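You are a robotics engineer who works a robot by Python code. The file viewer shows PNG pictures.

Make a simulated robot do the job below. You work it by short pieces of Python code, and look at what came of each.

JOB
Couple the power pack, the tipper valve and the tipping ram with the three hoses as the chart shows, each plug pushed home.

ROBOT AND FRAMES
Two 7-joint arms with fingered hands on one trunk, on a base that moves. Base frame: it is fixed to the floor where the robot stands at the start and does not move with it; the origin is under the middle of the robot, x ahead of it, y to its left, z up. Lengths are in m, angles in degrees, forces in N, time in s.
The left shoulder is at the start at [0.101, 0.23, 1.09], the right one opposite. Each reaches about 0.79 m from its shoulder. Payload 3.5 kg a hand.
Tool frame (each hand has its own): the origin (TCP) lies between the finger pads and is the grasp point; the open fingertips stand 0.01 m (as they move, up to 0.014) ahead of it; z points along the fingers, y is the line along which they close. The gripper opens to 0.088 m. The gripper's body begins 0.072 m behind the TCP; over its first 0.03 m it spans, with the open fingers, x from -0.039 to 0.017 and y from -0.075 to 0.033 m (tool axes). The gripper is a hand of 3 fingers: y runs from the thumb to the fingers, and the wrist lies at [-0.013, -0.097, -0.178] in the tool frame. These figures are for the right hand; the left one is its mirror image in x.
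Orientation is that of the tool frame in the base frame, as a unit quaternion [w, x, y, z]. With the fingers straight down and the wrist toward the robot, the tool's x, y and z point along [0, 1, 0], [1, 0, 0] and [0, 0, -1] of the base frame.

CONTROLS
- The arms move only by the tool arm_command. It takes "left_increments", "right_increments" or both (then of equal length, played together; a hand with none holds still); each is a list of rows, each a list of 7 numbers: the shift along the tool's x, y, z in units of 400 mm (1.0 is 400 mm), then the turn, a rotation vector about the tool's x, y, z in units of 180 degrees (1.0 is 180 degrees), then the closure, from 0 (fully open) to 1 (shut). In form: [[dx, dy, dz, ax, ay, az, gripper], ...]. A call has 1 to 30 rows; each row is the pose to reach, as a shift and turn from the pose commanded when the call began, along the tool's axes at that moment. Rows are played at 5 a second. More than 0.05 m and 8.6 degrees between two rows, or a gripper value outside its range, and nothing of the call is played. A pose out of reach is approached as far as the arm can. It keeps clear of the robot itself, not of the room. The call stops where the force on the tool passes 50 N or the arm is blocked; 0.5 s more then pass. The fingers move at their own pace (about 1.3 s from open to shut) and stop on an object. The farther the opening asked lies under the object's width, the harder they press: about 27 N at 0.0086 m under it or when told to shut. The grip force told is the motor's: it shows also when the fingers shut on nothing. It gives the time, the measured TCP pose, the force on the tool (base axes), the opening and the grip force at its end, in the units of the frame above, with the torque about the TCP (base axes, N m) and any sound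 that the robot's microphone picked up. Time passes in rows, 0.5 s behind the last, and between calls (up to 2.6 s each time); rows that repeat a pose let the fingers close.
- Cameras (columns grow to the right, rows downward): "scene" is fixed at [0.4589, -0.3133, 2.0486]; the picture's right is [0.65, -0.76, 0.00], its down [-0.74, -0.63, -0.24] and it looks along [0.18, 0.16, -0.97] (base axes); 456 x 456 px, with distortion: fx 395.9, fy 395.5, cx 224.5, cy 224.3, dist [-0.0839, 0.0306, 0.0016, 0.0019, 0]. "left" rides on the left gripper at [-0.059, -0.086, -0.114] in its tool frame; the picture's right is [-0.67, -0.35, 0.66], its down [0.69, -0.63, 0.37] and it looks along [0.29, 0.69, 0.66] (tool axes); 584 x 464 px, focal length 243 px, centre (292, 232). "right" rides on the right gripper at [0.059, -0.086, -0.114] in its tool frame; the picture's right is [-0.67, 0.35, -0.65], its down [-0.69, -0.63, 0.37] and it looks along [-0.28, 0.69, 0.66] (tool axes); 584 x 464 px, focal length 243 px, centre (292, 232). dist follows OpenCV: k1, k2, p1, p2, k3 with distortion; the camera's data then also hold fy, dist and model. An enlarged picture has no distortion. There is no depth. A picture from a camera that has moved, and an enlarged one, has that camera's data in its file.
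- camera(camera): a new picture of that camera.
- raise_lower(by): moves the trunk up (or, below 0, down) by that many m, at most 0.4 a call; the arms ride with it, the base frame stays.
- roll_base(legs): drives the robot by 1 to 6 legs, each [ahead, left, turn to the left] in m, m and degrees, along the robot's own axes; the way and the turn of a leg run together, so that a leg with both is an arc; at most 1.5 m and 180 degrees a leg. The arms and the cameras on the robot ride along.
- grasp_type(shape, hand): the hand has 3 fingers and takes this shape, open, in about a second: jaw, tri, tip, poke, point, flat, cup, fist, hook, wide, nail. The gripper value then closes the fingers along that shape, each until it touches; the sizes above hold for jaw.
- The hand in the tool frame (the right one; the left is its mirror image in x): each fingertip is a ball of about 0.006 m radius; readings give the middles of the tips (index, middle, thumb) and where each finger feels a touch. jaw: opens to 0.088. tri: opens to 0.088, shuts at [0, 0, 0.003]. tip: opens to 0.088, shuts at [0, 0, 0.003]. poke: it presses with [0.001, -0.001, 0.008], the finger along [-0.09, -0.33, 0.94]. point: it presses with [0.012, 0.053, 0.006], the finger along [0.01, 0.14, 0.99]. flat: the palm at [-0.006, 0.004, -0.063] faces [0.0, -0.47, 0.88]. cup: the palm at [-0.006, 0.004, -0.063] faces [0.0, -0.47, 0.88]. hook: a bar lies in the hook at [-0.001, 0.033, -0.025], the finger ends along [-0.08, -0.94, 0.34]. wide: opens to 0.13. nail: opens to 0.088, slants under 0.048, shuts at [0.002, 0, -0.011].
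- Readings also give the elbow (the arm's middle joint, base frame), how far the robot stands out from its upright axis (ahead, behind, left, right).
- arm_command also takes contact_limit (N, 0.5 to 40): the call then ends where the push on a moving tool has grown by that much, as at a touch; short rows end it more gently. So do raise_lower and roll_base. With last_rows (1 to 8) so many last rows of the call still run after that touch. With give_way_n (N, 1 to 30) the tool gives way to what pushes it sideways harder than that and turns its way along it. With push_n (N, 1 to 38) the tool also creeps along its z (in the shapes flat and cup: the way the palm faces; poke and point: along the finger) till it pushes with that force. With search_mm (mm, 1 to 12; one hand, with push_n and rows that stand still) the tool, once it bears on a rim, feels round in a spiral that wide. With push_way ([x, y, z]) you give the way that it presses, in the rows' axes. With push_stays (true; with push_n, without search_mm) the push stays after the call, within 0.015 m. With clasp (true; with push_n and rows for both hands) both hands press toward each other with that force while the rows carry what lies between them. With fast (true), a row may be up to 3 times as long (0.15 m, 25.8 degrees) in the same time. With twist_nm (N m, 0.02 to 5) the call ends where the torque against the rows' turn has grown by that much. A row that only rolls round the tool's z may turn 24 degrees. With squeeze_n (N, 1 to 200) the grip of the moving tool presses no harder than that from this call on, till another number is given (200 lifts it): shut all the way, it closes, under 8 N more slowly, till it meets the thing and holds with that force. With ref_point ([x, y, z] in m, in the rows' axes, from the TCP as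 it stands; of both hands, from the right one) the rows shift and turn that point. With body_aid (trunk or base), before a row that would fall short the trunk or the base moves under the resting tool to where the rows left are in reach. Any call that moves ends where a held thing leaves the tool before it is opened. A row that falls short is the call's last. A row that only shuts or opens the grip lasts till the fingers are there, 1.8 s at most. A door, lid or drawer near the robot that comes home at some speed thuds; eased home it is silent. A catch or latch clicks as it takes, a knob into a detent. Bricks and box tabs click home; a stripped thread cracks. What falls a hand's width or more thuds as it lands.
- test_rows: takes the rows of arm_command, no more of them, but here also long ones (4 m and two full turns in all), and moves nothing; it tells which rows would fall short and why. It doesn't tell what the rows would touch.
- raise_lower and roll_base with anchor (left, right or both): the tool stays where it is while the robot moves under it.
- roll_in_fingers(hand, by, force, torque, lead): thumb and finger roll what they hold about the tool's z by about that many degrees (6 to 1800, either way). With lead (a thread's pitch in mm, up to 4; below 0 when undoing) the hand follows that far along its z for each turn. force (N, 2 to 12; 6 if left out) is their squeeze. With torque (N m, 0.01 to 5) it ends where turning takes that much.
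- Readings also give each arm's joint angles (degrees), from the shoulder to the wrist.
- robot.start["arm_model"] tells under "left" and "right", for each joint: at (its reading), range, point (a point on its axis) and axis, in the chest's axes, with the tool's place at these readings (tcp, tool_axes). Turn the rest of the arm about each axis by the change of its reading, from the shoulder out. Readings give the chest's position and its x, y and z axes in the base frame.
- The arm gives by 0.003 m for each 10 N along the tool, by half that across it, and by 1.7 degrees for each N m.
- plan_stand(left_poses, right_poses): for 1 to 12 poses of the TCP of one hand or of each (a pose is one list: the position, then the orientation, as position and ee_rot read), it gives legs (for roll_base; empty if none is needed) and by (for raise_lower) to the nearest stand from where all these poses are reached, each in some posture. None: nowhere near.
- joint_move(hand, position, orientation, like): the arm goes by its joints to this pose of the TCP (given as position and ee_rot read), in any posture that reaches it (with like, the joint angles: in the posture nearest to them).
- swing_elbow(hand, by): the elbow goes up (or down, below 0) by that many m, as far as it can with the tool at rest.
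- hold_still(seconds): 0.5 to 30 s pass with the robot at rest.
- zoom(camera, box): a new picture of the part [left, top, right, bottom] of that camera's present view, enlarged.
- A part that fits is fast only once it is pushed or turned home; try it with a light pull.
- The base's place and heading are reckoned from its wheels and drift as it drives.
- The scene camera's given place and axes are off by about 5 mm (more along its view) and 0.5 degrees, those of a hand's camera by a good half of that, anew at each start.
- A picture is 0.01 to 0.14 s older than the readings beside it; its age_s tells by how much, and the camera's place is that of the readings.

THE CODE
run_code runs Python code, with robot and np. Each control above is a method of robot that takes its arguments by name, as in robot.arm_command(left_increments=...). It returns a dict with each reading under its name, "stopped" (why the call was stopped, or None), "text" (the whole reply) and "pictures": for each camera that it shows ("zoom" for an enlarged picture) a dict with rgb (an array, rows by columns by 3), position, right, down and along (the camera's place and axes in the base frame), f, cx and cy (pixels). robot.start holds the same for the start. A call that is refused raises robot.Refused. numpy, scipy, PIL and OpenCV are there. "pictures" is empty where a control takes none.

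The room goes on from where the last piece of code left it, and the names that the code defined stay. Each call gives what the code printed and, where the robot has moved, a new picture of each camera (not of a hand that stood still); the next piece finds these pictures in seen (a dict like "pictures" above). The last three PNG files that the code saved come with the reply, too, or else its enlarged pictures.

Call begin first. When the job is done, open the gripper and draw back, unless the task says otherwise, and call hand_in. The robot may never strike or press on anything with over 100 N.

Request:
begin()

```text
The code runs in /workdir/runs/start0.
time_s: 0.0
left_position: [0.4734, 0.0571, 1.2382]
left_ee_rot: [0.0, 0.707, 0.708, -0.001]
left_wrist_force: [0.3, -0.1, -0.2]
left_ft_torque: [0.0, 0.03, 0.0]
left_gripper_width: 0.088
left_gripper_force: 0.1
left_shape: jaw
left_fingertips: [[-0.0047, 0.0494, 0.0029], [0.0091, 0.0497, 0.003], [-0.0002, -0.0496, 0.0012]]
left_joint angles: [147.0, 55.5, -76.7, 90.5, 141.4, -120.3, 109.2]
left_elbow: [0.2922, 0.3211, 1.3062]
right_position: [0.331, -0.286, 1.2304]
right_ee_rot: [-0.001, 0.707, 0.707, 0.001]
right_wrist_force: [0.3, 0.1, 0.9]
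right_ft_torque: [0.04, -0.02, 0.01]
right_gripper_width: 0.0876
right_gripper_force: 0.0
right_shape: jaw
right_fingertips: [[0.0048, 0.05, 0.0013], [-0.009, 0.05, 0.0032], [-0.0002, -0.0499, 0.0011]]
right_joint angles: [54.7, 134.9, 12.0, 112.1, 164.1, -105.8, 71.9]
right_elbow: [0.0467, -0.4582, 1.2648]
trunk travel left (down, up): [-0.15, 0.305]
robot x, y, heading: [0.0002, -0.0018, -0.0]
stands out: [0.536, 0.234, 0.385, 0.538]
chest position: [0.0463, -0.0007, 1.0677]
chest axes: [[0.9697, 0.0002, -0.2445], [0.0, 1.0, 0.0008], [0.2445, -0.0008, 0.9697]]
at 0 s; pictures: scene, right, left
```

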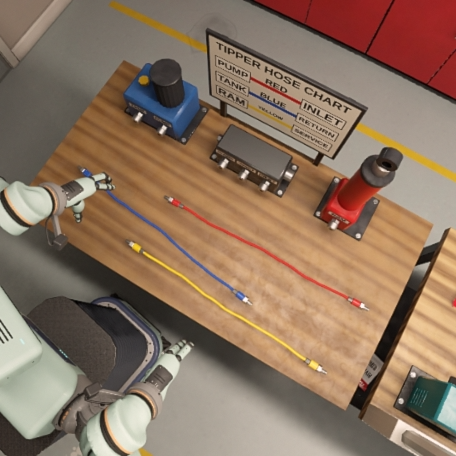

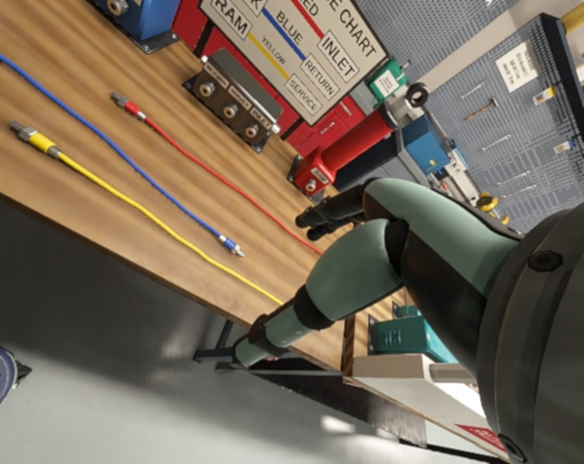

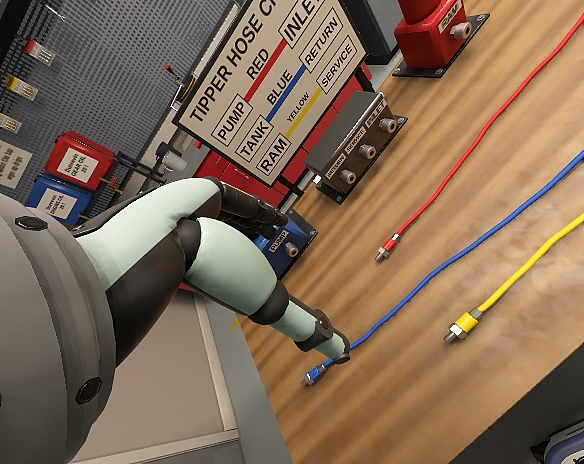

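```python
import json
from PIL import Image
print({k:v for k,v in robot.start.items() if k not in ('pictures','text')})
for c,p in robot.start['pictures'].items():
    print(c,{k:v for k,v in p.items() if k!='rgb'})
def sv(name,rgb): Image.fromarray(np.asarray(rgb).astype(np.uint8)).save(name)
def Z(cam,box,name):
    r=robot.zoom(camera=cam,box=box); p=r['pictures']['zoom']; sv(name,p['rgb']); return p
z1=Z('scene',[110,50,220,160],'z1.png')
z2=Z('scene',[200,110,310,220],'z2.png')
z3=Z('scene',[295,140,410,255],'z3.png')
print({k:v for k,v in z1.items() if k!='rgb'}, z1['rgb'].shape)
```

```text
{'stopped': None, 'time_s': 0.0, 'left_position': [0.4734, 0.0571, 1.2382], 'left_ee_rot': [0.0, 0.707, 0.708, -0.001], 'left_wrist_force': [0.3, -0.1, -0.2], 'left_ft_torque': [0.0, 0.03, 0.0], 'left_gripper_width': 0.088, 'left_gripper_force': 0.1, 'left_shape': 'jaw', 'left_fingertips': [[-0.0047, 0.0494, 0.0029], [0.0091, 0.0497, 0.003], [-0.0002, -0.0496, 0.0012]], 'left_joint angles': [147.0, 55.5, -76.7, 90.5, 141.4, -120.3, 109.2], 'left_elbow': [0.2922, 0.3211, 1.3062], 'right_position': [0.331, -0.286, 1.2304], 'right_ee_rot': [-0.001, 0.707, 0.707, 0.001], 'right_wrist_force': [0.3, 0.1, 0.9], 'right_ft_torque': [0.04, -0.02, 0.01], 'right_gripper_width': 0.0876, 'right_gripper_force': 0.0, 'right_shape': 'jaw', 'right_fingertips': [[0.0048, 0.05, 0.0013], [-0.009, 0.05, 0.0032], [-0.0002, -0.0499, 0.0011]], 'right_joint angles': [54.7, 134.9, 12.0, 112.1, 164.1, -105.8, 71.9], 'right_elbow': [0.0467, -0.4582, 1.2648], 'trunk travel left (down, up)': [-0.15, 0.305], 'robot x, y, heading': [0.0002, -0.0018, -0.0], 'stands out': [0.536, 0.234, 0.385, 0.538], 'chest position': [0.0463, -0.0007, 1.0677], 'chest axes': [[0.9697, 0.0002, -0.2445], [0.0, 1.0, 0.0008], [0.2445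, -0.0008, 0.9697]], 'arm_model': {'left': {'at': [146.97, 55.51, -76.74, 90.51, 141.44, -120.34, 109.16], 'range': [[-66.0, 170.0], [-23.0, 147.0], [-147.0, 147.0], [2.0, 144.0], [-164.0, 164.0], [-164.0, 164.0], [-172.0, 172.0]], 'point': [[0.0368, 0.1739, 0.0005], [0.0476, 0.2305, 0.0355], [0.086, 0.2665, 0.1089], [0.1796, 0.3241, 0.2911], [0.204, 0.2513, 0.3486], [0.2296, 0.0726, 0.4207], [0.2725, 0.0725, 0.3863]], 'axis': [[0.0006, -0.9556, -0.2948], [-0.8398, -0.1605, 0.5186], [-0.4255, -0.3986, -0.8125], [0.8948, -0.0509, -0.4436], [-0.1317, 0.9192, -0.371], [-0.902, 0.2835, -0.3255], [-0.78, 0.001, 0.6258]], 'slides': [False, False, False, False, False, False, False], 'tcp': [0.3673, 0.0596, 0.2722], 'tool_axes': [[-0.0001, 1.0, -0.0017], [0.9692, 0.0005, 0.2463], [0.2463, -0.0017, -0.9692]]}, 'right': {'at': [54.73, 134.9, 11.96, 112.07, 164.15, -105.77, 71.91], 'range': [[-66.0, 170.0], [-23.0, 147.0], [-147.0, 147.0], [2.0, 144.0], [-164.0, 164.0], [-164.0, 164.0], [-172.0, 172.0]], 'point': [[0.0368, -0.1721, 0.0008], [0.053, -0.237, 0.0089], [0.0186, -0.3062, 0.0557], [-0.0499, -0.4573, 0.189], [-0.0075, -0.417, 0.265], [0.0947, -0.2962, 0.3779], [0.1376, -0.2963, 0.3435]], 'axis': [[-0.001, -0.9551, 0.2963], [-0.5753, -0.2418, -0.7814], [-0.3813, -0.7659, 0.5177], [-0.8271, 0.5327, 0.1789], [0.5259, 0.6214, 0.5808], [0.9052, -0.2689, 0.3293], [0.78, -0.0007, -0.6258]], 'slides': [False, False, False, False, False, False, False], 'tcp': [0.2324, -0.2837, 0.2295], 'tool_axes': [[0.0003, 1.0, -0.0007], [0.9692, -0.0001, 0.2463], [0.2463, -0.0008, -0.9692]]}}}
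scene {'position': array([ 0.4589, -0.3133,  2.0486]), 'right': array([ 0.6518, -0.7584,  0.    ]), 'down': array([-0.7357, -0.6323, -0.2427]), 'along': array([ 0.1841,  0.1582, -0.9701]), 'f': 395.9, 'cx': 224.5, 'cy': 224.3, 'fy': 395.5, 'dist': array([-0.0839,  0.0306,  0.0016,  0.0019,  0.    ]), 'model': 'radial', 'age_s': 0.129}
right {'position': array([ 0.2444, -0.2275,  1.3458]), 'right': array([ 0.3502, -0.6703,  0.6543]), 'down': array([-0.6297, -0.6856, -0.3652]), 'along': array([ 0.6934, -0.2842, -0.6622]), 'f': 242.7, 'cx': 292.0, 'cy': 232.0, 'age_s': 0.111}
left {'position': array([ 0.3873, -0.0014,  1.3545]), 'right': array([-0.3492, -0.6713, -0.6537]), 'down': array([-0.6308,  0.6844, -0.3659]), 'along': array([ 0.693 ,  0.2846, -0.6624]), 'f': 242.7, 'cx': 292.0, 'cy': 232.0, 'age_s': 0.125}
{'position': array([ 0.4589, -0.3133,  2.0486]), 'right': array([ 0.6518, -0.7584,  0.    ]), 'down': array([-0.7357, -0.6323, -0.2427]), 'along': array([ 0.1841,  0.1582, -0.9701]), 'f': 1577.1, 'cx': 471.2, 'cy': 713.1, 'age_s': 0.129} (456, 456, 3)
at 0 s; pictures: z1.png, z2.png, z3.png
```

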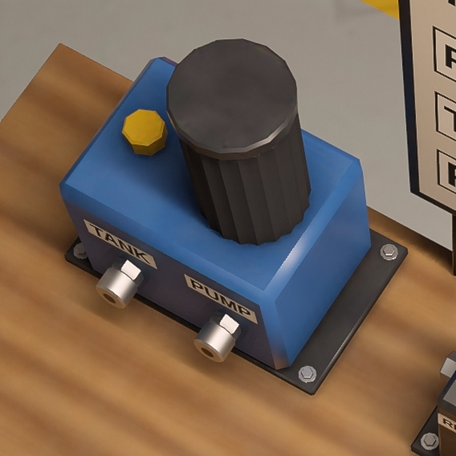

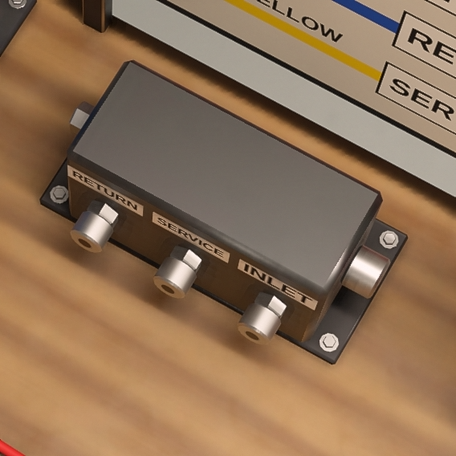

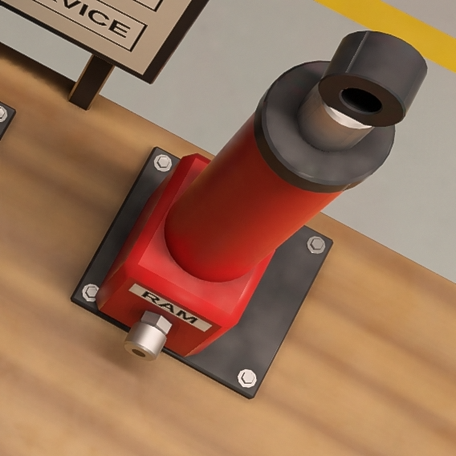

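```python
from PIL import ImageDraw
def mont(ims,name,cols=3):
    w=max(i.shape[1] for i in ims);h=max(i.shape[0] for i in ims)
    rows=(len(ims)+cols-1)//cols
    M=np.zeros((h*rows,w*cols,3),np.uint8)
    for k,i in enumerate(ims):
        M[(k//cols)*h:(k//cols)*h+i.shape[0],(k%cols)*w:(k%cols)*w+i.shape[1]]=i
    sv(name,M)
def ZZ(cam,c,half):
    r=robot.zoom(camera=cam,box=[c[0]-half,c[1]-half,c[0]+half,c[1]+half]); return r['pictures']['zoom']
ends={'rL':(175,202),'rR':(358,304),'bL':(88,175),'bR':(243,297),'yL':(135,247),'yR':(316,367)}
zs={k:ZZ('scene',c,25) for k,c in ends.items()}
mont([zs[k]['rgb'] for k in ['rL','bL','yL','rR','bR','yR']],'m1.png')
z=Z('scene',[195,15,375,195],'z1.png')
for k,p in zs.items(): print(k,p['f'],p['cx'],p['cy'],p['rgb'].shape)
```

```text
rL 3580.2 677.2 431.3 (456, 456, 3)
rR 3490.6 -962.3 -483.9 (456, 456, 3)
bL 3456.1 1437.9 666.6 (456, 456, 3)
bR 3574.1 60.6 -431.2 (456, 456, 3)
yL 3549.8 1036.3 23.1 (456, 456, 3)
yR 3461.8 -582.7 -1038.0 (456, 456, 3)
at 0 s; pictures: m1.png, z1.png
```

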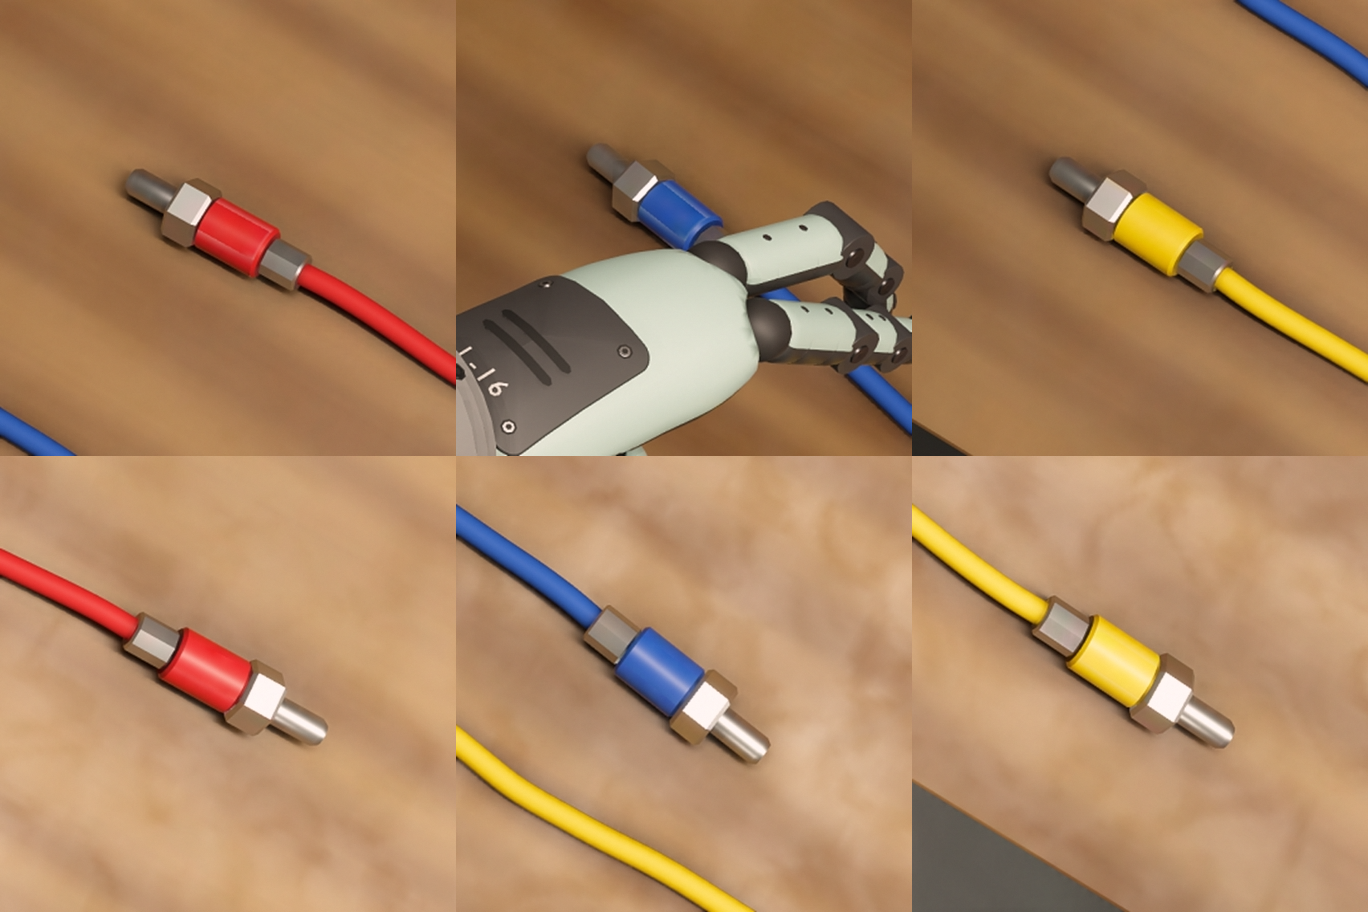

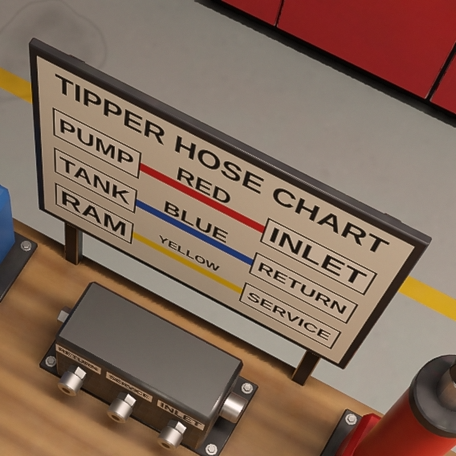

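```python
zl={'valve':ZZ('left',(365,150),45),'ram':ZZ('left',(450,40),38),'pump':ZZ('left',(285,245),38),'rL':ZZ('left',(388,247),30),'yL':ZZ('left',(462,327),30),'bL':ZZ('left',(315,375),30)}
zr={'valve':ZZ('right',(232,105),48),'ram':ZZ('right',(312,178),38),'pump':ZZ('right',(125,32),32),'rL':ZZ('right',(128,105),30),'yL':ZZ('right',(35,140),33),'bR':ZZ('right',(230,245),30)}
mont([p['rgb'] for p in zl.values()],'m1.png');mont([p['rgb'] for p in zr.values()],'m2.png')
print([p['rgb'].shape for p in zl.values()],[p['rgb'].shape for p in zr.values()])
```

```text
[(464, 584, 3), (464, 584, 3), (464, 584, 3), (464, 584, 3), (464, 584, 3), (464, 584, 3)] [(464, 584, 3), (464, 584, 3), (464, 584, 3), (464, 584, 3), (464, 584, 3), (464, 584, 3)]
at 0 s; pictures: m1.png, m2.png
```

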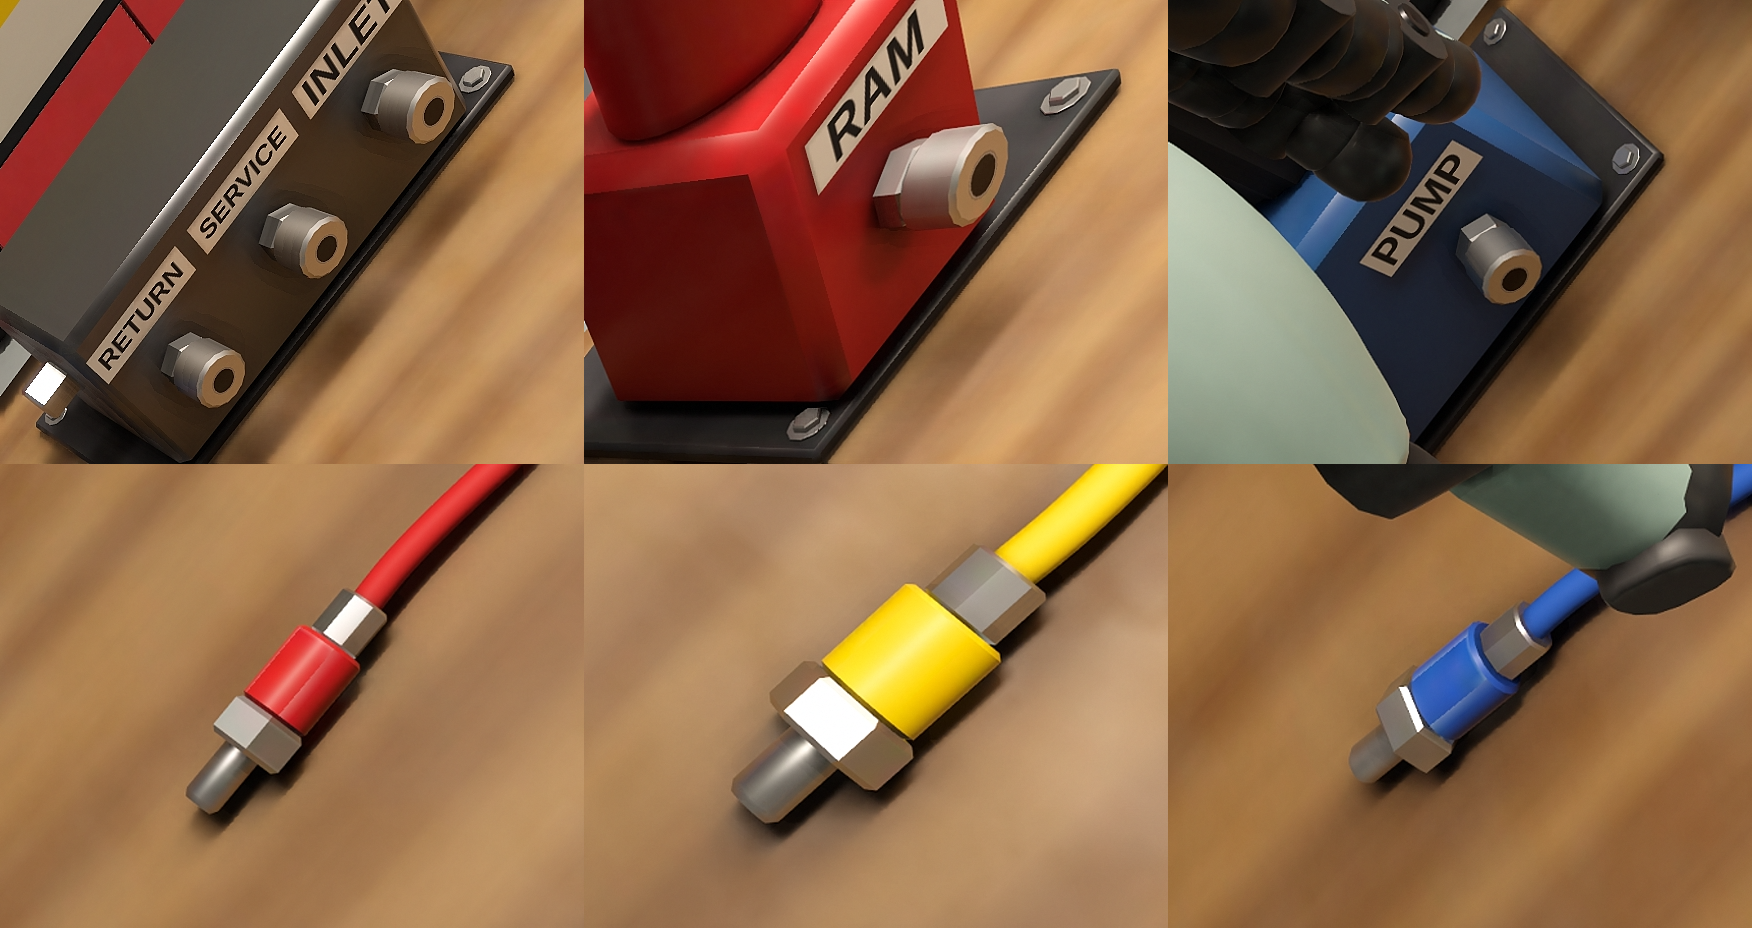

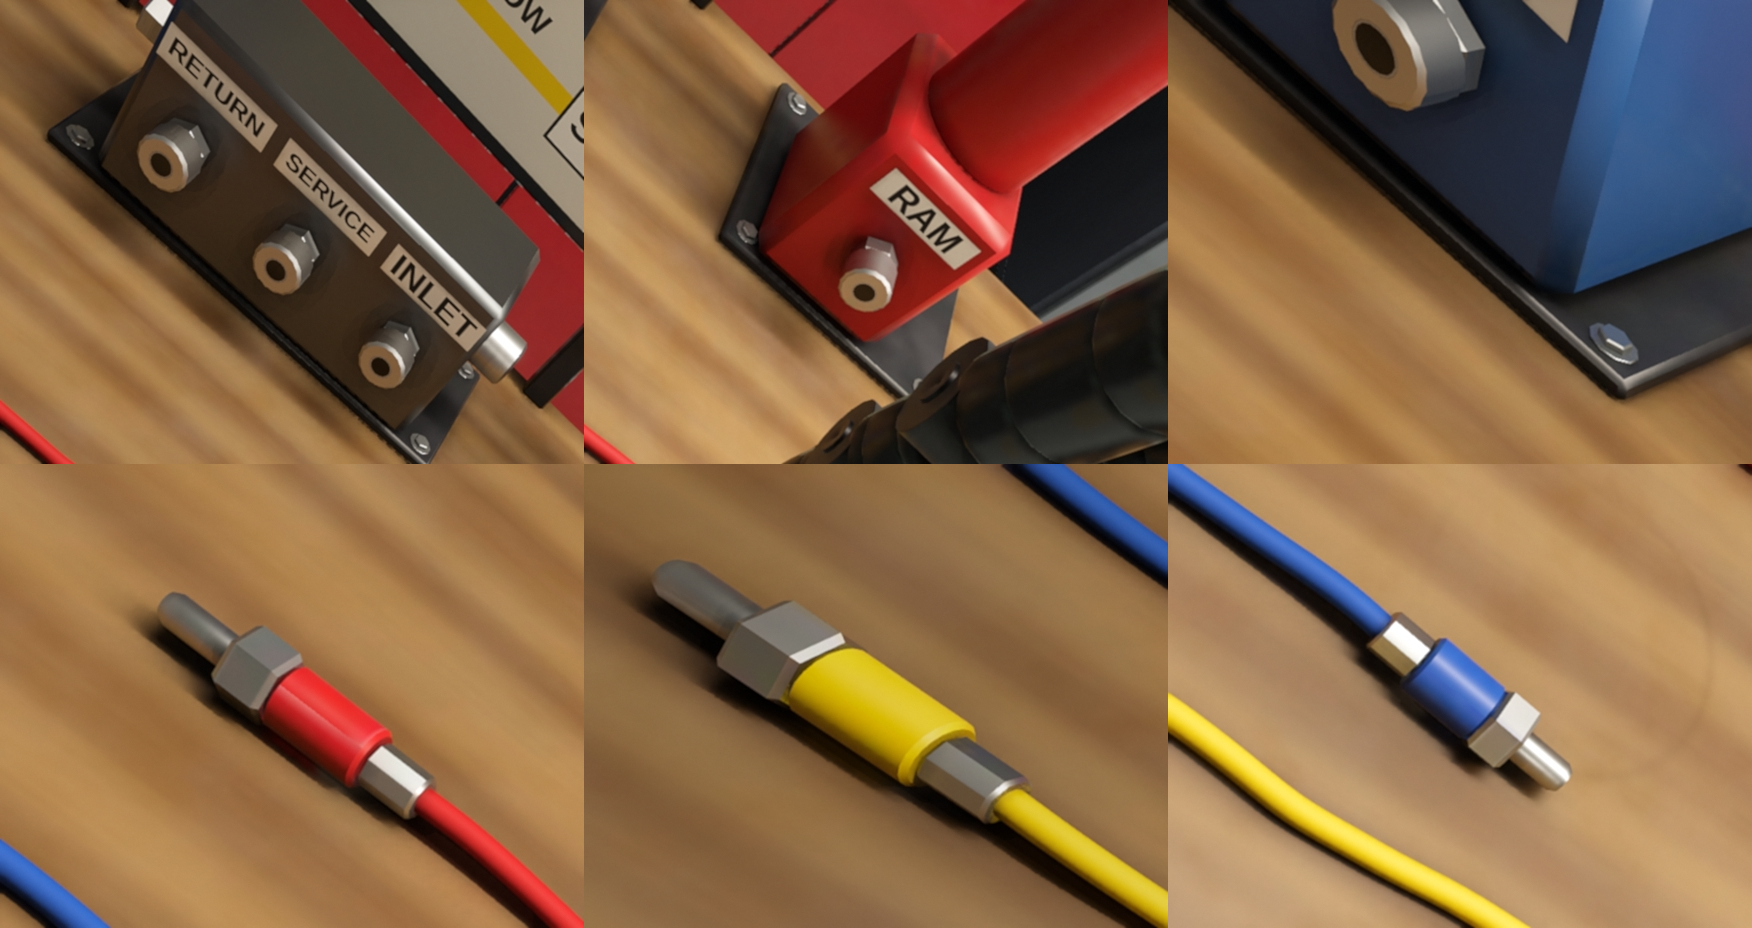

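```python
import cv2
np.set_printoptions(precision=4,suppress=True,linewidth=160)
def ray(p,uv):
    x=(uv[0]-p['cx'])/p['f']; y=(uv[1]-p['cy'])/p.get('fy',p['f'])
    if p.get('dist') is not None:
        K=np.array([[p['f'],0,p['cx']],[0,p['fy'],p['cy']],[0,0,1]])
        x,y=cv2.undistortPoints(np.array([[uv]],float),K,np.array(p['dist'])).ravel()
    d=np.array(p['along'])+x*np.array(p['right'])+y*np.array(p['down'])
    return np.array(p['position']),d/np.linalg.norm(d)
def tri(*obs):
    A=np.zeros((3,3));b=np.zeros(3);R=[ray(p,uv) for p,uv in obs]
    for o,d in R:
        M=np.eye(3)-np.outer(d,d);A+=M;b+=M@o
    X=np.linalg.solve(A,b)
    return X,np.array([np.linalg.norm(np.cross(X-o,d))*1000 for o,d in R])
def onz(p,uv,z):
    o,d=ray(p,uv); return o+d*(z-o[2])/d[2]
def proj(p,X):
    v=np.array(X)-p['position']; x=v@p['right']/(v@p['along']); y=v@p['down']/(v@p['along'])
    if p.get('dist') is not None:
        k1,k2,p1,p2,k3=p['dist']; r2=x*x+y*y; s=1+k1*r2+k2*r2*r2
        x,y=x*s+2*p1*x*y+p2*(r2+2*x*x), y*s+p1*(r2+2*y*y)+2*p2*x*y
    return np.array([p['cx']+p['f']*x,p['cy']+p.get('fy',p['f'])*y])
def m(uv,k,w=584,h=464): return (uv[0]%w,uv[1]%h)
L=lambda n,uv:(zl[n],(uv[0]%584,uv[1]%464)); R_=lambda n,uv:(zr[n],(uv[0]%584,uv[1]%464)); S=lambda n,uv:(zs[n],(uv[0]%456,uv[1]%456))
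P={}
P['RETURN']=tri(L('valve',(224,381)),R_('valve',(161,164)),(z2,(86,242)))
P['SERVICE']=tri(L('valve',(326,249)),R_('valve',(276,270)),(z2,(170,288)))
P['INLET']=tri(L('valve',(433,111)),R_('valve',(381,367)),(z2,(253,333)))
P['RAM']=tri(L('ram',(983,175)),R_('ram',(864,292)),(z3,(139,352)))
P['PUMP']=tri(L('pump',(1514,279)),R_('pump',(1375,48)),(z1,(209,352)))
P['rLtip']=tri(L('rL',(202,801)),R_('rL',(168,602)),S('rL',(130,180)))
P['rLback']=tri(L('rL',(369,602)),R_('rL',(422,802)),S('rL',(304,274)))
P['yLtip']=tri(L('yL',(755,804)),R_('yL',(660,574)),S('yL',(1054,168)))
P['yLback']=tri(L('yL',(1012,568)),R_('yL',(1005,803)),S('yL',(1221,279)))
P['bRtip']=tri(R_('bR',(1562,780)),S('bR',(764,753)))
P['bLtip']=tri(L('bL',(1364,768)),S('bL',(593,153)))
for k,v in P.items(): print(k,v)
print('TANK',onz(z1,(111,298),P['PUMP'][0][2]))
print('valve plate corner',tri(L('valve',(513,68)),(z2,(333,362))))
print('pump plate corner',tri(L('pump',(1662,155)),R_('pump',(1622,388)),(z1,(314,392))))
print('ram plate corner',tri(L('ram',(1119,72)),(z3,(253,397))))
```

```text
RETURN (array([ 0.7925, -0.0166,  0.947 ]), array([2.7018, 4.0074, 4.6805]))
SERVICE (array([ 0.8052, -0.0849,  0.9467]), array([2.5095, 3.9906, 3.9948]))
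INLET (array([ 0.8172, -0.1528,  0.947 ]), array([2.5156, 4.702 , 4.6828]))
RAM (array([ 0.8564, -0.3771,  0.9469]), array([2.1872, 4.0988, 3.0722]))
PUMP (array([0.7552, 0.1981, 0.9462]), array([4.1515, 3.8589, 5.8201]))
rLtip (array([0.6248, 0.0647, 0.901 ]), array([4.3624, 4.2916, 5.7172]))
rLback (array([ 0.6386, -0.0002,  0.8982]), array([3.9461, 4.3492, 4.8976]))
yLtip (array([0.4508, 0.0616, 0.8978]), array([5.9662, 3.2263, 6.0038]))
yLback (array([ 0.4598, -0.0049,  0.8979]), array([5.3847, 3.4121, 5.3058]))
bRtip (array([ 0.5474, -0.3418,  0.8992]), array([2.5925, 2.5925]))
bLtip (array([0.5205, 0.3348, 0.9117]), array([6.3433, 6.3433]))
TANK [0.7373 0.2923 0.9462]
valve plate corner (array([ 0.8523, -0.2018,  0.9016]), array([1.4076, 1.4076]))
pump plate corner (array([0.7978, 0.1362, 0.8914]), array([3.7621, 3.6179, 5.8739]))
ram plate corner (array([ 0.9031, -0.4651,  0.8968]), array([0.3046, 0.3046]))
at 0 s; pictures: none, as the robot has not moved
```

```python
from scipy.spatial.transform import Rotation as Rot, Slerp
sc=robot.start['pictures']['scene']
for n,uv in dict(BL=(124,60),BR=(433,224),FR=(346,409),F1=(60,228),F2=(200,318)).items(): print(n,onz(sc,uv,0.887))
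for k,(a,b) in dict(rR=((324,735),(131,629)),bR=((764,753),(596,617)),yR=((1230,738),(1042,612)),rL=((130,180),(304,274)),yL=((1054,168),(1221,279)),bL=((593,153),(706,230))).items():
    A=onz(*S(k,a),0.899);B=onz(*S(k,b),0.899);print(k,A,B,np.linalg.norm(A-B),np.degrees(np.arctan2(*(A-B)[1::-1])))
def hose(pts): 
    X=np.array([onz(sc,p,0.892) for p in pts]); return X,np.linalg.norm(np.diff(X,axis=0),axis=1).sum()
print(hose([(183,207),(215,229),(258,247),(305,277),(347,298)]))
print(hose([(94,181),(130,209),(165,234),(200,264),(234,291)]))
print(hose([(143,252),(180,276),(220,304),(265,331),(305,359)]))
print('base front', onz(sc,(160,340),0.25),onz(sc,(140,303),0.25))
def q2R(q): return Rot.from_quat([q[1],q[2],q[3],q[0]]).as_matrix()
def R2q(R):
    q=Rot.from_matrix(R).as_quat(); return [float(q[3]),float(q[0]),float(q[1]),float(q[2])]
R0=np.array([[0,1,0],[1,0,0],[0,0,-1.]]).T
def Rz(a): return Rot.from_euler('z',a,degrees=True).as_matrix()
def Ry(a): return Rot.from_euler('y',a,degrees=True).as_matrix()
def Rx(a): return Rot.from_euler('x',a,degrees=True).as_matrix()
def pose(p,R): return [float(v) for v in p]+R2q(R)
u=np.array([np.cos(np.radians(10.4)),np.sin(np.radians(10.4)),0])
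for nm,lp,rp in [('PUMP',[pose([0.63,0.03,0.90],Rz(12)@R0),pose(P['PUMP'][0]-0.02*u,Rz(-80)@R0)],None),
                 ('INLET',None,[pose([0.73,-0.57,0.90],Rz(15)@R0),pose(P['INLET'][0]-0.02*u,Rz(100)@R0)])]:
    kw={}
    if lp: kw['left_poses']=lp
    if rp: kw['right_poses']=rp
    print(nm,robot.plan_stand(**kw)['text'])
```

```text
BL [0.8974 0.5226 0.887 ]
BR [ 1.0994 -0.6103  0.887 ]
FR [ 0.4989 -0.7204  0.887 ]
F1 [0.3418 0.2515 0.887 ]
F2 [ 0.4233 -0.2511  0.887 ]
rR [ 0.755  -0.6048  0.899 ] [ 0.7416 -0.5378  0.899 ] 0.06838966732743088 -78.73972265910444
bR [ 0.5483 -0.3394  0.899 ] [ 0.5462 -0.2717  0.899 ] 0.0677372273381654 -88.14719477756587
yR [ 0.538  -0.6165  0.899 ] [ 0.5293 -0.549   0.899 ] 0.06805854390269755 -82.62182625909598
rL [0.6231 0.0709 0.899 ] [0.6368 0.0043 0.899 ] 0.06800622021929857 101.64026895869523
yL [0.447  0.0661 0.899 ] [ 0.456  -0.0013  0.899 ] 0.06806076646985304 97.60448976688954
bL [0.5181 0.3484 0.899 ] [0.5238 0.297  0.899 ] 0.05170401812178192 96.30718426970726
(array([[ 0.6372,  0.0068,  0.892 ],
       [ 0.6488, -0.1125,  0.892 ],
       [ 0.6905, -0.2455,  0.892 ],
       [ 0.7112, -0.4067,  0.892 ],
       [ 0.7427, -0.5377,  0.892 ]]), np.float64(0.5565859910861493))
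(array([[ 0.518 ,  0.2771,  0.892 ],
       [ 0.5266,  0.1262,  0.892 ],
       [ 0.5393, -0.0088,  0.892 ],
       [ 0.5401, -0.1485,  0.892 ],
       [ 0.5452, -0.2753,  0.892 ]]), np.float64(0.5533417813343825))
(array([[ 0.456 ,  0.0038,  0.892 ],
       [ 0.4753, -0.1276,  0.892 ],
       [ 0.4907, -0.2688,  0.892 ],
       [ 0.5165, -0.4151,  0.892 ],
       [ 0.53  , -0.5493,  0.892 ]]), np.float64(0.5583107001224032))
base front [ 0.2168 -0.1466  0.25  ] [0.2762 0.0305 0.25  ]
PUMP legs: [[0.225, 0.0, 0.0]]
by: 0.0
INLET legs: [[0.225, -0.075, 0.0], [0.0, 0.0, 15.0]]
by: 0.0
at 0 s; pictures: scene
```

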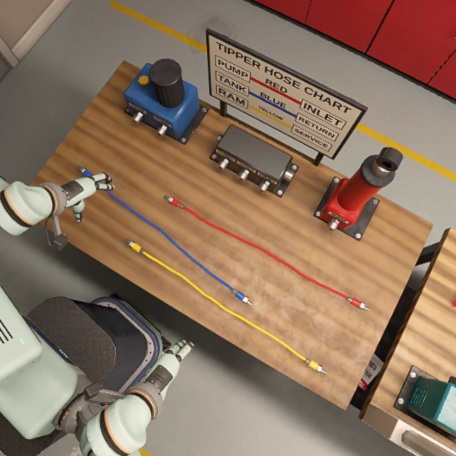

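```python
a=Z('scene',[0,240,216,456],'z1.png')
b=Z('right',[0,160,400,464],'z2.png')
rp=robot.start['pictures']['right']
print(onz(rp,(195,357),0.0),onz(rp,(340,372),0.0),onz(rp,(15,372),0.2), onz(rp,(30,368),0.05))
print(onz(sc,(76,372),1.1),onz(sc,(76,372),1.2))
print(robot.start['text'] if 'text' in robot.start else '')
```

```text
[ 0.5217 -0.6747  0.    ] [ 0.9674 -1.6978  0.    ] [ 0.1952 -0.1671  0.2   ] [ 0.2135 -0.182   0.05  ]
[ 0.1492 -0.1273  1.1   ] [ 0.1818 -0.1469  1.2   ]
time_s: 0.0
left_position: [0.4734, 0.0571, 1.2382]
left_ee_rot: [0.0, 0.707, 0.708, -0.001]
left_wrist_force: [0.3, -0.1, -0.2]
left_ft_torque: [0.0, 0.03, 0.0]
left_gripper_width: 0.088
left_gripper_force: 0.1
left_shape: jaw
left_fingertips: [[-0.0047, 0.0494, 0.0029], [0.0091, 0.0497, 0.003], [-0.0002, -0.0496, 0.0012]]
left_joint angles: [147.0, 55.5, -76.7, 90.5, 141.4, -120.3, 109.2]
left_elbow: [0.2922, 0.3211, 1.3062]
right_position: [0.331, -0.286, 1.2304]
right_ee_rot: [-0.001, 0.707, 0.707, 0.001]
right_wrist_force: [0.3, 0.1, 0.9]
right_ft_torque: [0.04, -0.02, 0.01]
right_gripper_width: 0.0876
right_gripper_force: 0.0
right_shape: jaw
right_fingertips: [[0.0048, 0.05, 0.0013], [-0.009, 0.05, 0.0032], [-0.0002, -0.0499, 0.0011]]
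right_joint angles: [54.7, 134.9, 12.0, 112.1, 164.1, -105.8, 71.9]
right_elbow: [0.0467, -0.4582, 1.2648]
trunk travel left (down, up): [-0.15, 0.305]
robot x, y, heading: [0.0002, -0.0018, -0.0]
stands out: [0.536, 0.234, 0.385, 0.538]
chest position: [0.0463, -0.0007, 1.0677]
chest axes: [[0.9697, 0.0002, -0.2445], [0.0, 1.0, 0.0008], [0.2445, -0.0008, 0.9697]]
at 0 s; pictures: z1.png, z2.png
```

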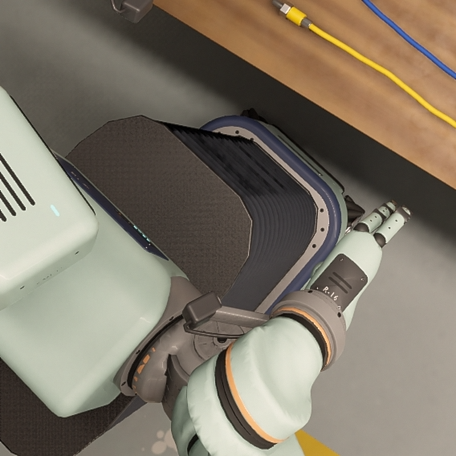

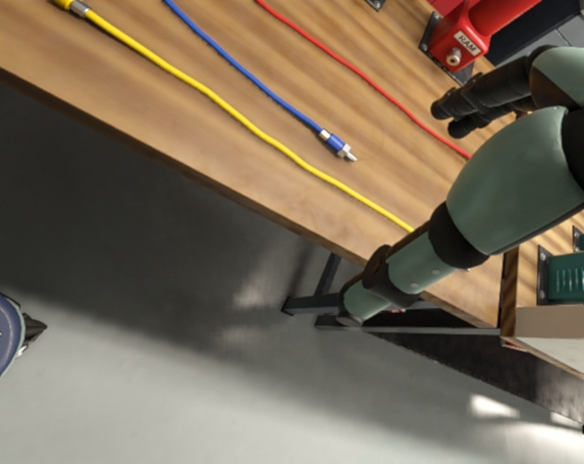

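```python
for z in (0.6,0.7,0.8,0.9): print(z,onz(a,(160,122),z),onz(a,(250,205),z),onz(a,(250,245),z),onz(a,(112,117),z))
AM=robot.start['arm_model']
def fk(hand,q):
    m_=AM[hand];R=np.eye(3);t=np.zeros(3);pts=[]
    for i in range(7):
        ax=np.array(m_['axis'][i]);ax/=np.linalg.norm(ax);p=np.array(m_['point'][i])
        pts.append(R@p+t)
        Ri=Rot.from_rotvec(ax*np.radians(q[i]-m_['at'][i])).as_matrix()
        t=R@(p-Ri@p)+t;R=R@Ri
    return R@np.array(m_['tcp'])+t,R@np.array(m_['tool_axes']).T,pts
from scipy.optimize import least_squares
CH0=(np.array(robot.start['chest position']),np.array(robot.start['chest axes']).T)
def ik(hand,p,R,ch=CH0,q0=None,w=1e-5):
    pc=ch[1].T@(np.array(p)-ch[0]);Rc=ch[1].T@R
    rg=np.array(AM[hand]['range']);q0=np.array(AM[hand]['at'] if q0 is None else q0,float)
    def f(q):
        a,b,_=fk(hand,q); return np.r_[(a-pc),0.2*Rot.from_matrix(b@Rc.T).as_rotvec(),w*(q-q0)]
    s=least_squares(f,np.clip(q0,rg[:,0]+3,rg[:,1]-3),bounds=(rg[:,0]+2,rg[:,1]-2))
    return s.x,np.linalg.norm(s.fun[:6])
for h in ('left','right'):
    p,R,pts=fk(h,AM[h]['at']);print(h,CH0[1]@p+CH0[0]);print(np.array([CH0[1]@x+CH0[0] for x in pts]))
for tilt in (0,20,35):
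  for x in (0.55,0.6,0.65):
    for y in (-0.05,0.1,0.23,0.35):
        q,e=ik('left',[x,y,0.947],Ry(-tilt)@Rz(-90)@R0);print(tilt,x,y,q.round(0),round(e,4))
```

```text
0.6 [0.1533 0.164  0.6   ] [ 0.1565 -0.0588  0.6   ] [ 0.1091 -0.1055  0.6   ] [0.1032 0.2358 0.6   ]
0.7 [0.1744 0.131  0.7   ] [ 0.1774 -0.0764  0.7   ] [ 0.1333 -0.1199  0.7   ] [0.1278 0.1979 0.7   ]
0.8 [0.1955 0.0981 0.8   ] [ 0.1983 -0.094   0.8   ] [ 0.1574 -0.1342  0.8   ] [0.1523 0.16   0.8   ]
0.9 [0.2166 0.0651 0.9   ] [ 0.2191 -0.1115  0.9   ] [ 0.1816 -0.1485  0.9   ] [0.1769 0.122  0.9   ]
left [0.469  0.0588 1.2419]
[[0.0821 0.1732 1.0593]
 [0.1011 0.2298 1.0907]
 [0.1563 0.2657 1.1525]
 [0.2916 0.3232 1.3063]
 [0.3294 0.2504 1.3561]
 [0.3718 0.0716 1.4196]
 [0.405  0.0715 1.3757]]
right [ 0.3278 -0.2845  1.2332]
[[ 0.0822 -0.1728  1.0593]
 [ 0.0999 -0.2377  1.0632]
 [ 0.078  -0.3069  1.1169]
 [ 0.0441 -0.4582  1.2628]
 [ 0.1038 -0.4179  1.3262]
 [ 0.2305 -0.2972  1.4108]
 [ 0.2637 -0.2972  1.3669]]
0 0.55 -0.05 [ 92.  31. -50.  77. 121. -90.  -2.] 0.0
0 0.55 0.1 [  77.   46.  -34.   88.  130. -105.   -4.] 0.0
0 0.55 0.23 [  64.   36.    4.   85.  151. -162.   22.] 0.0
0 0.55 0.35 [  62.   52.    3.   72.  159. -162.    6.] 0.0
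0 0.6 -0.05 [ 97.  26. -52.  58. 126. -91. -14.] 0.0
0 0.6 0.1 [  84.   42.  -39.   71.  131. -105.  -14.] 0.0
0 0.6 0.23 [  76.   50.  -25.   68.  139. -123.  -17.] 0.0
0 0.6 0.35 [  74.   47.    1.   52.  147. -162.   -5.] 0.0
0 0.65 -0.05 [108.  13. -60.  20. 139. -94. -34.] 0.0
0 0.65 0.1 [  93.   36.  -46.   48.  135. -105.  -27.] 0.0
0 0.65 0.23 [  89.   46.  -39.   43.  142. -118.  -32.] 0.0
0 0.65 0.35 [  99.   47.  -59.   11.  160. -129.  -52.] 0.0055
20 0.55 -0.05 [ 95.  40. -60.  95. 101. -70.  -1.] 0.0
20 0.55 0.1 [ 77.  58. -42. 105. 112. -80. -14.] 0.0
20 0.55 0.23 [  57.   27.   16.  102.  136. -162.   11.] 0.0
20 0.55 0.35 [  53.   41.   23.   90.  145. -162.   -2.] 0.0
20 0.6 -0.05 [ 96.  35. -59.  81. 105. -71. -13.] 0.0
20 0.6 0.1 [ 80.  52. -43.  92. 114. -81. -22.] 0.0
20 0.6 0.23 [  63.   53.  -15.   88.  121. -105.  -28.] 0.0
20 0.6 0.35 [  63.   37.   23.   76.  133. -162.  -12.] 0.0
20 0.65 -0.05 [ 98.  29. -59.  63. 111. -71. -26.] 0.0
20 0.65 0.1 [ 85.  47. -46.  76. 117. -82. -32.] 0.0
20 0.65 0.23 [ 75.  55. -31.  73. 125. -95. -41.] 0.0
20 0.65 0.35 [  73.   60.  -25.   58.  133. -107.  -53.] 0.0
35 0.55 -0.05 [102.  45. -75. 106.  79. -55.   8.] 0.0
35 0.55 0.1 [ 88.  70. -64. 117.  93. -51. -15.] 0.0
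35 0.55 0.23 [ 73.  88. -53. 114. 118. -47. -50.] 0.0
35 0.55 0.35 [ 87. 102. -78. 103. 153. -49. -89.] 0.0
35 0.6 -0.05 [101.  42. -73.  94.  86. -53.  -6.] 0.0
35 0.6 0.1 [ 84.  63. -57. 104.  98. -56. -25.] 0.0
35 0.6 0.23 [ 54.  54.  -9. 101. 108. -92. -38.] 0.0
35 0.6 0.35 [  60.   27.   37.   89.  123. -162.  -23.] 0.0
35 0.65 -0.05 [ 99.  37. -69.  79.  93. -53. -21.] 0.0
35 0.65 0.1 [ 84.  55. -53.  90. 102. -61. -35.] 0.0
35 0.65 0.23 [ 66.  60. -28.  87. 113. -76. -50.] 0.0
35 0.65 0.35 [  58.   56.   -4.   74.  118. -100.  -59.] 0.0
at 0 s; pictures: none, as the robot has not moved
```

```python
ST=dict(robot.start); G={'left':0.0,'right':0.0}
def upd(r):
    global LAST
    LAST=r
    for k,v in r.items():
        if k not in('pictures','text'): ST[k]=v
    return r
def cur(h): return np.array(ST[h+'_position']),q2R(ST[h+'_ee_rot'])
def rows_to(h,wps,g=None,ds=0.025,da=6.0,hold=0):
    p0,Rc=cur(h); rows=[]; pa,Ra=p0,Rc
    g=G[h] if g is None else g
    for p,R in wps:
        p=np.array(p,float); R=Ra if R is None else R
        rv=Rot.from_matrix(Ra.T@R).as_rotvec()
        n=max(1,int(np.ceil(max(np.linalg.norm(p-pa)/ds,np.degrees(np.linalg.norm(rv))/da))))
        for i in range(1,n+1):
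            pi=pa+(p-pa)*i/n; Ri=Ra@Rot.from_rotvec(rv*i/n).as_matrix()
            rows.append([float(x) for x in np.r_[Rc.T@(pi-p0)/0.4,Rot.from_matrix(Rc.T@Ri).as_rotvec()/np.pi,g]])
        pa,Ra=p,R
    rows+= [rows[-1]]*hold
    return rows
def rep(h):
    print(h,'t',ST['time_s'],'p',ST[h+'_position'],'F',ST[h+'_wrist_force'],'T',ST[h+'_ft_torque'],'w',ST[h+'_gripper_width'],'gf',ST[h+'_gripper_force'],'q',ST[h+'_joint angles'],'stop',ST['stopped'])
def extra(r):
    keys=set(robot.start.keys())
    for l in r['text'].split('\n'):
        if l.split(':')[0] not in keys and l.strip(): print('   >',l)
def mv(h,p,R=None,g=None,ds=0.025,da=6.0,hold=0,quiet=False,**kw):
    # straight move; split over several calls if long
    p0,Rc=cur(h); R=Rc if R is None else R; p=np.array(p,float)
    rv=Rot.from_matrix(Rc.T@R).as_rotvec()
    n=int(np.ceil(max(np.linalg.norm(p-p0)/ds,np.degrees(np.linalg.norm(rv))/da,1)))
    k=int(np.ceil(n/(28-hold)))
    if g is not None: G[h]=g
    for j in range(1,k+1):
        pj=p0+(p-p0)*j/k;Rj=Rc@Rot.from_rotvec(rv*j/k).as_matrix()
        r=upd(robot.arm_command(**{h+'_increments':rows_to(h,[(pj,Rj)],ds=ds,da=da,hold=hold if j==k else 0)[:30]},**kw))
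        if r['stopped']: break
    pe,Re=cur(h)
    if not quiet or r['stopped']:
        rep(h); print('   err mm',((pe-p)*1000).round(1),'deg',np.degrees(Rot.from_matrix(Re@R.T).as_rotvec()).round(1)); extra(r)
    return r
def test(h,wps):
    r=robot.test_rows(**{h+'_increments':rows_to(h,wps,ds=0.05,da=15)[:30]}); print(r['text']); return r
def grip(h,g,n=3,**kw):
    G[h]=g; r=upd(robot.arm_command(**{h+'_increments':[[0,0,0,0,0,0,g]]*n},**kw)); rep(h); print('   tips',ST[h+'_fingertips']); extra(r); return r
yaw=10.2
U=np.array([np.cos(np.radians(yaw)),np.sin(np.radians(yaw)),0]);V=np.array([-U[1],U[0],0]);W=np.array([0,0,1.])
def uvz(p): return np.array([np.dot(p,U),np.dot(p,V),p[2]])
def xyz(a,b,c): return a*U+b*V+c*W
r=upd(robot.roll_base(legs=[[0,0,10.2],[0,-0.10,0]]))
print(r['text'])
r=upd(robot.roll_base(legs=[[0.13,0,0]],contact_limit=15))
print(r['text'])
```

```text
time_s: 2.3
left_position: [0.4744, 0.0334, 1.2395]
left_ee_rot: [-0.002, 0.643, 0.766, 0.001]
left_wrist_force: [0.0, -0.7, -0.2]
left_ft_torque: [-0.03, 0.01, 0.01]
left_gripper_width: 0.088
left_gripper_force: 0.0
left_shape: jaw
left_fingertips: [[-0.0047, 0.0494, 0.0029], [0.0091, 0.0497, 0.003], [-0.0002, -0.0496, 0.0012]]
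left_joint angles: [147.0, 55.5, -76.8, 90.4, 141.6, -120.4, 109.1]
left_elbow: [0.2521, 0.264, 1.3062]
right_position: [0.394, -0.3298, 1.2293]
right_ee_rot: [-0.003, 0.643, 0.766, 0.001]
right_wrist_force: [0.6, -0.3, 0.1]
right_ft_torque: [0.02, -0.01, -0.01]
right_gripper_width: 0.0877
right_gripper_force: 0.0
right_shape: jaw
right_fingertips: [[0.0048, 0.05, 0.0013], [-0.009, 0.05, 0.0032], [-0.0002, -0.0499, 0.0011]]
right_joint angles: [54.8, 134.9, 11.9, 112.0, 164.2, -105.8, 71.9]
right_elbow: [0.1422, -0.5468, 1.2627]
trunk travel left (down, up): [-0.15, 0.305]
robot x, y, heading: [0.0162, -0.1012, 9.8]
stands out: [0.536, 0.252, 0.381, 0.541]
chest position: [0.0651, -0.0973, 1.0662]
chest axes: [[0.9549, 0.1686, -0.2445], [-0.173, 0.9849, 0.0035], [0.2414, 0.039, 0.9696]]
time_s: 5.4
left_position: [0.6036, 0.0566, 1.2387]
left_ee_rot: [-0.001, 0.644, 0.765, -0.001]
left_wrist_force: [0.7, -1.0, -0.9]
left_ft_torque: [0.01, -0.02, 0.0]
left_gripper_width: 0.088
left_gripper_force: 0.1
left_shape: jaw
left_fingertips: [[-0.0047, 0.0494, 0.0029], [0.0091, 0.0497, 0.003], [-0.0002, -0.0496, 0.0012]]
left_joint angles: [147.1, 55.5, -76.8, 90.5, 141.6, -120.4, 109.2]
left_elbow: [0.3799, 0.2849, 1.3049]
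right_position: [0.5234, -0.3059, 1.2295]
right_ee_rot: [-0.001, 0.645, 0.765, 0.001]
right_wrist_force: [-0.5, 0.3, 0.3]
right_ft_torque: [-0.01, 0.03, -0.02]
right_gripper_width: 0.0877
right_gripper_force: 0.1
right_shape: jaw
right_fingertips: [[0.0048, 0.05, 0.0013], [-0.009, 0.05, 0.0032], [-0.0002, -0.0499, 0.0011]]
right_joint angles: [54.9, 134.9, 11.9, 112.0, 164.3, -105.9, 71.9]
right_elbow: [0.2671, -0.5246, 1.263]
trunk travel left (down, up): [-0.15, 0.305]
robot x, y, heading: [0.1516, -0.078, 9.8]
stands out: [0.536, 0.264, 0.385, 0.538]
chest position: [0.1944, -0.0732, 1.0668]
chest axes: [[0.9554, 0.1644, -0.2452], [-0.1694, 0.9855, 0.0008], [0.2418, 0.0408, 0.9695]]
at 5 s; pictures: scene, right, left
```

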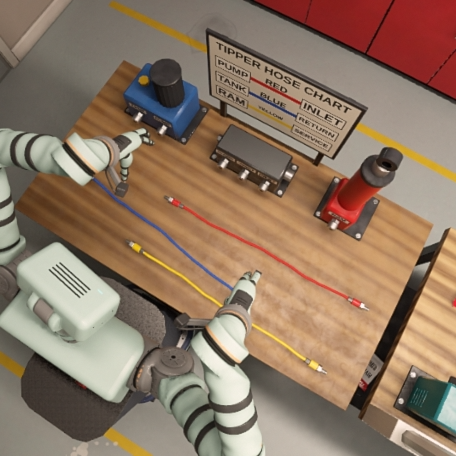

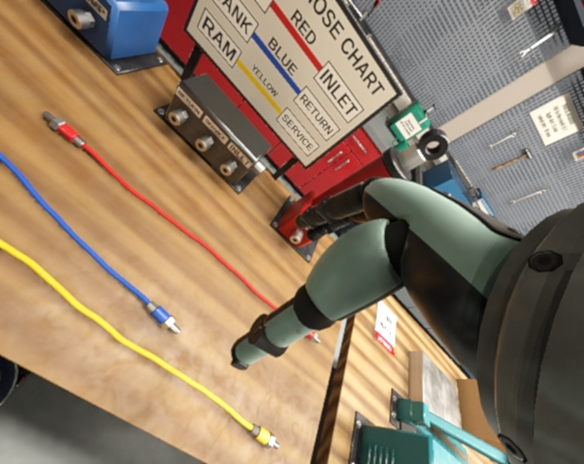

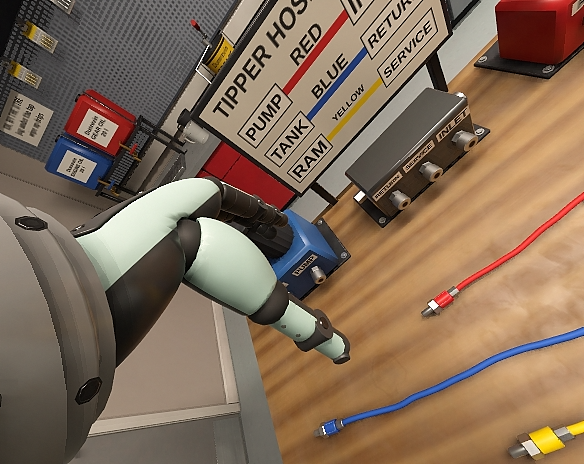

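```python
PORT={k:P[k][0].copy() for k in ['PUMP','RETURN','SERVICE','INLET','RAM']}; PORT['TANK']=np.array([0.7373,0.2923,0.9462])
SZ={'scene':(456,456),'left':(584,464),'right':(584,464)}
def zoom_at(cam,X,size,full=None):
    # enlarged picture centred on 3D point X, about `size` m high (at most 6x unless closer)
    full=full or robot.camera(camera=cam)['pictures'][cam]
    v=np.array(X)-full['position']; d=v@full['along']
    if d<0.02: return None
    c=proj(full,X); w,h=SZ[cam]
    if not(4<c[0]<w-4 and 4<c[1]<h-4): return None
    hh=min(max(full['f']*size/d/2,12),h/2); hw=hh*w/h
    x0=np.clip(c[0]-hw,0,w-2*hw);y0=np.clip(c[1]-hh,0,h-2*hh)
    box=[int(x0),int(y0),min(w,int(round(x0+2*hw))),min(h,int(round(y0+2*hh)))]
    return robot.zoom(camera=cam,box=box)['pictures']['zoom']
def find_hole(p,X):
    g=cv2.GaussianBlur(cv2.cvtColor(p['rgb'].astype(np.uint8),cv2.COLOR_RGB2GRAY),(0,0),1.2)
    c=proj(p,X); best=None
    ring=np.array([proj(p,X+0.0055*(np.cos(t)*V+np.sin(t)*W)) for t in np.linspace(0,2*np.pi,24,endpoint=False)])
    A0=cv2.contourArea(ring.astype(np.float32)); s=p['f']/((X-p['position'])@p['along'])
    for th in range(30,130,6):
        cs,_=cv2.findContours((g<th).astype(np.uint8),cv2.RETR_LIST,cv2.CHAIN_APPROX_NONE)
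        for k in cs:
            A=cv2.contourArea(k)
            if not(0.5*A0<A<1.6*A0) or len(k)<12: continue
            e=cv2.fitEllipse(k); ce=np.array(e[0])
            if np.linalg.norm(ce-c)>0.014*s: continue
            if abs(np.pi*e[1][0]*e[1][1]/4/A-1)>0.05: continue
            def samp(f):
                q=(ce+(ring-c)*f).round().astype(int)
                if q.min()<0 or q[:,0].max()>=g.shape[1] or q[:,1].max()>=g.shape[0]: return None
                return g[q[:,1],q[:,0]].astype(float)
            i,o=samp(0.55),samp(1.55)
            if i is None or o is None: continue
            con=np.percentile(o,5)-np.percentile(i,95)
            if con<15: continue
            sc_=con-abs(th-(np.median(o)+np.median(i))/2)
            if best is None or sc_>best[0]: best=(sc_,ce+0.5,e,np.sqrt(A/A0)*0.0055)
    return best
OBS=[];STAND=0
def survey(cam,names=None,store=True):
    full=robot.camera(camera=cam)['pictures'][cam]; ims=[]
    for n in names or PORT:
        p=zoom_at(cam,PORT[n],0.07,full)
        if p is None: continue
        b=find_hole(p,PORT[n]); im=p['rgb'].astype(np.uint8).copy()
        if b:
            cv2.ellipse(im,b[2],(0,255,0),1)
            o=dict(cam=cam,n=n,p={k:v for k,v in p.items() if k!='rgb'},uv=b[1],stand=STAND,r=b[3])
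            if store: OBS.append(o)
        cv2.putText(im,cam+' '+n,(5,25),0,0.8,(0,255,0),2); ims.append(cv2.resize(im,None,fx=0.5,fy=0.5,interpolation=cv2.INTER_AREA))
    return ims
ims=survey('scene')+survey('left')+survey('right'); mont(ims,'m1.png',6)
print([(o['cam'],o['n'],round(o['r'],4)) for o in OBS])
```

```text
[('scene', 'PUMP', np.float64(0.0054)), ('scene', 'RETURN', np.float64(0.0053)), ('scene', 'SERVICE', np.float64(0.0055)), ('scene', 'INLET', np.float64(0.0055)), ('scene', 'RAM', np.float64(0.0052)), ('scene', 'TANK', np.float64(0.0055)), ('left', 'PUMP', np.float64(0.0055)), ('left', 'RETURN', np.float64(0.0054)), ('left', 'SERVICE', np.float64(0.0054)), ('left', 'INLET', np.float64(0.0055)), ('right', 'PUMP', np.float64(0.0054)), ('right', 'RETURN', np.float64(0.0054)), ('right', 'SERVICE', np.float64(0.0054)), ('right', 'INLET', np.float64(0.0054)), ('right', 'RAM', np.float64(0.0054))]
at 5 s; pictures: m1.png
```

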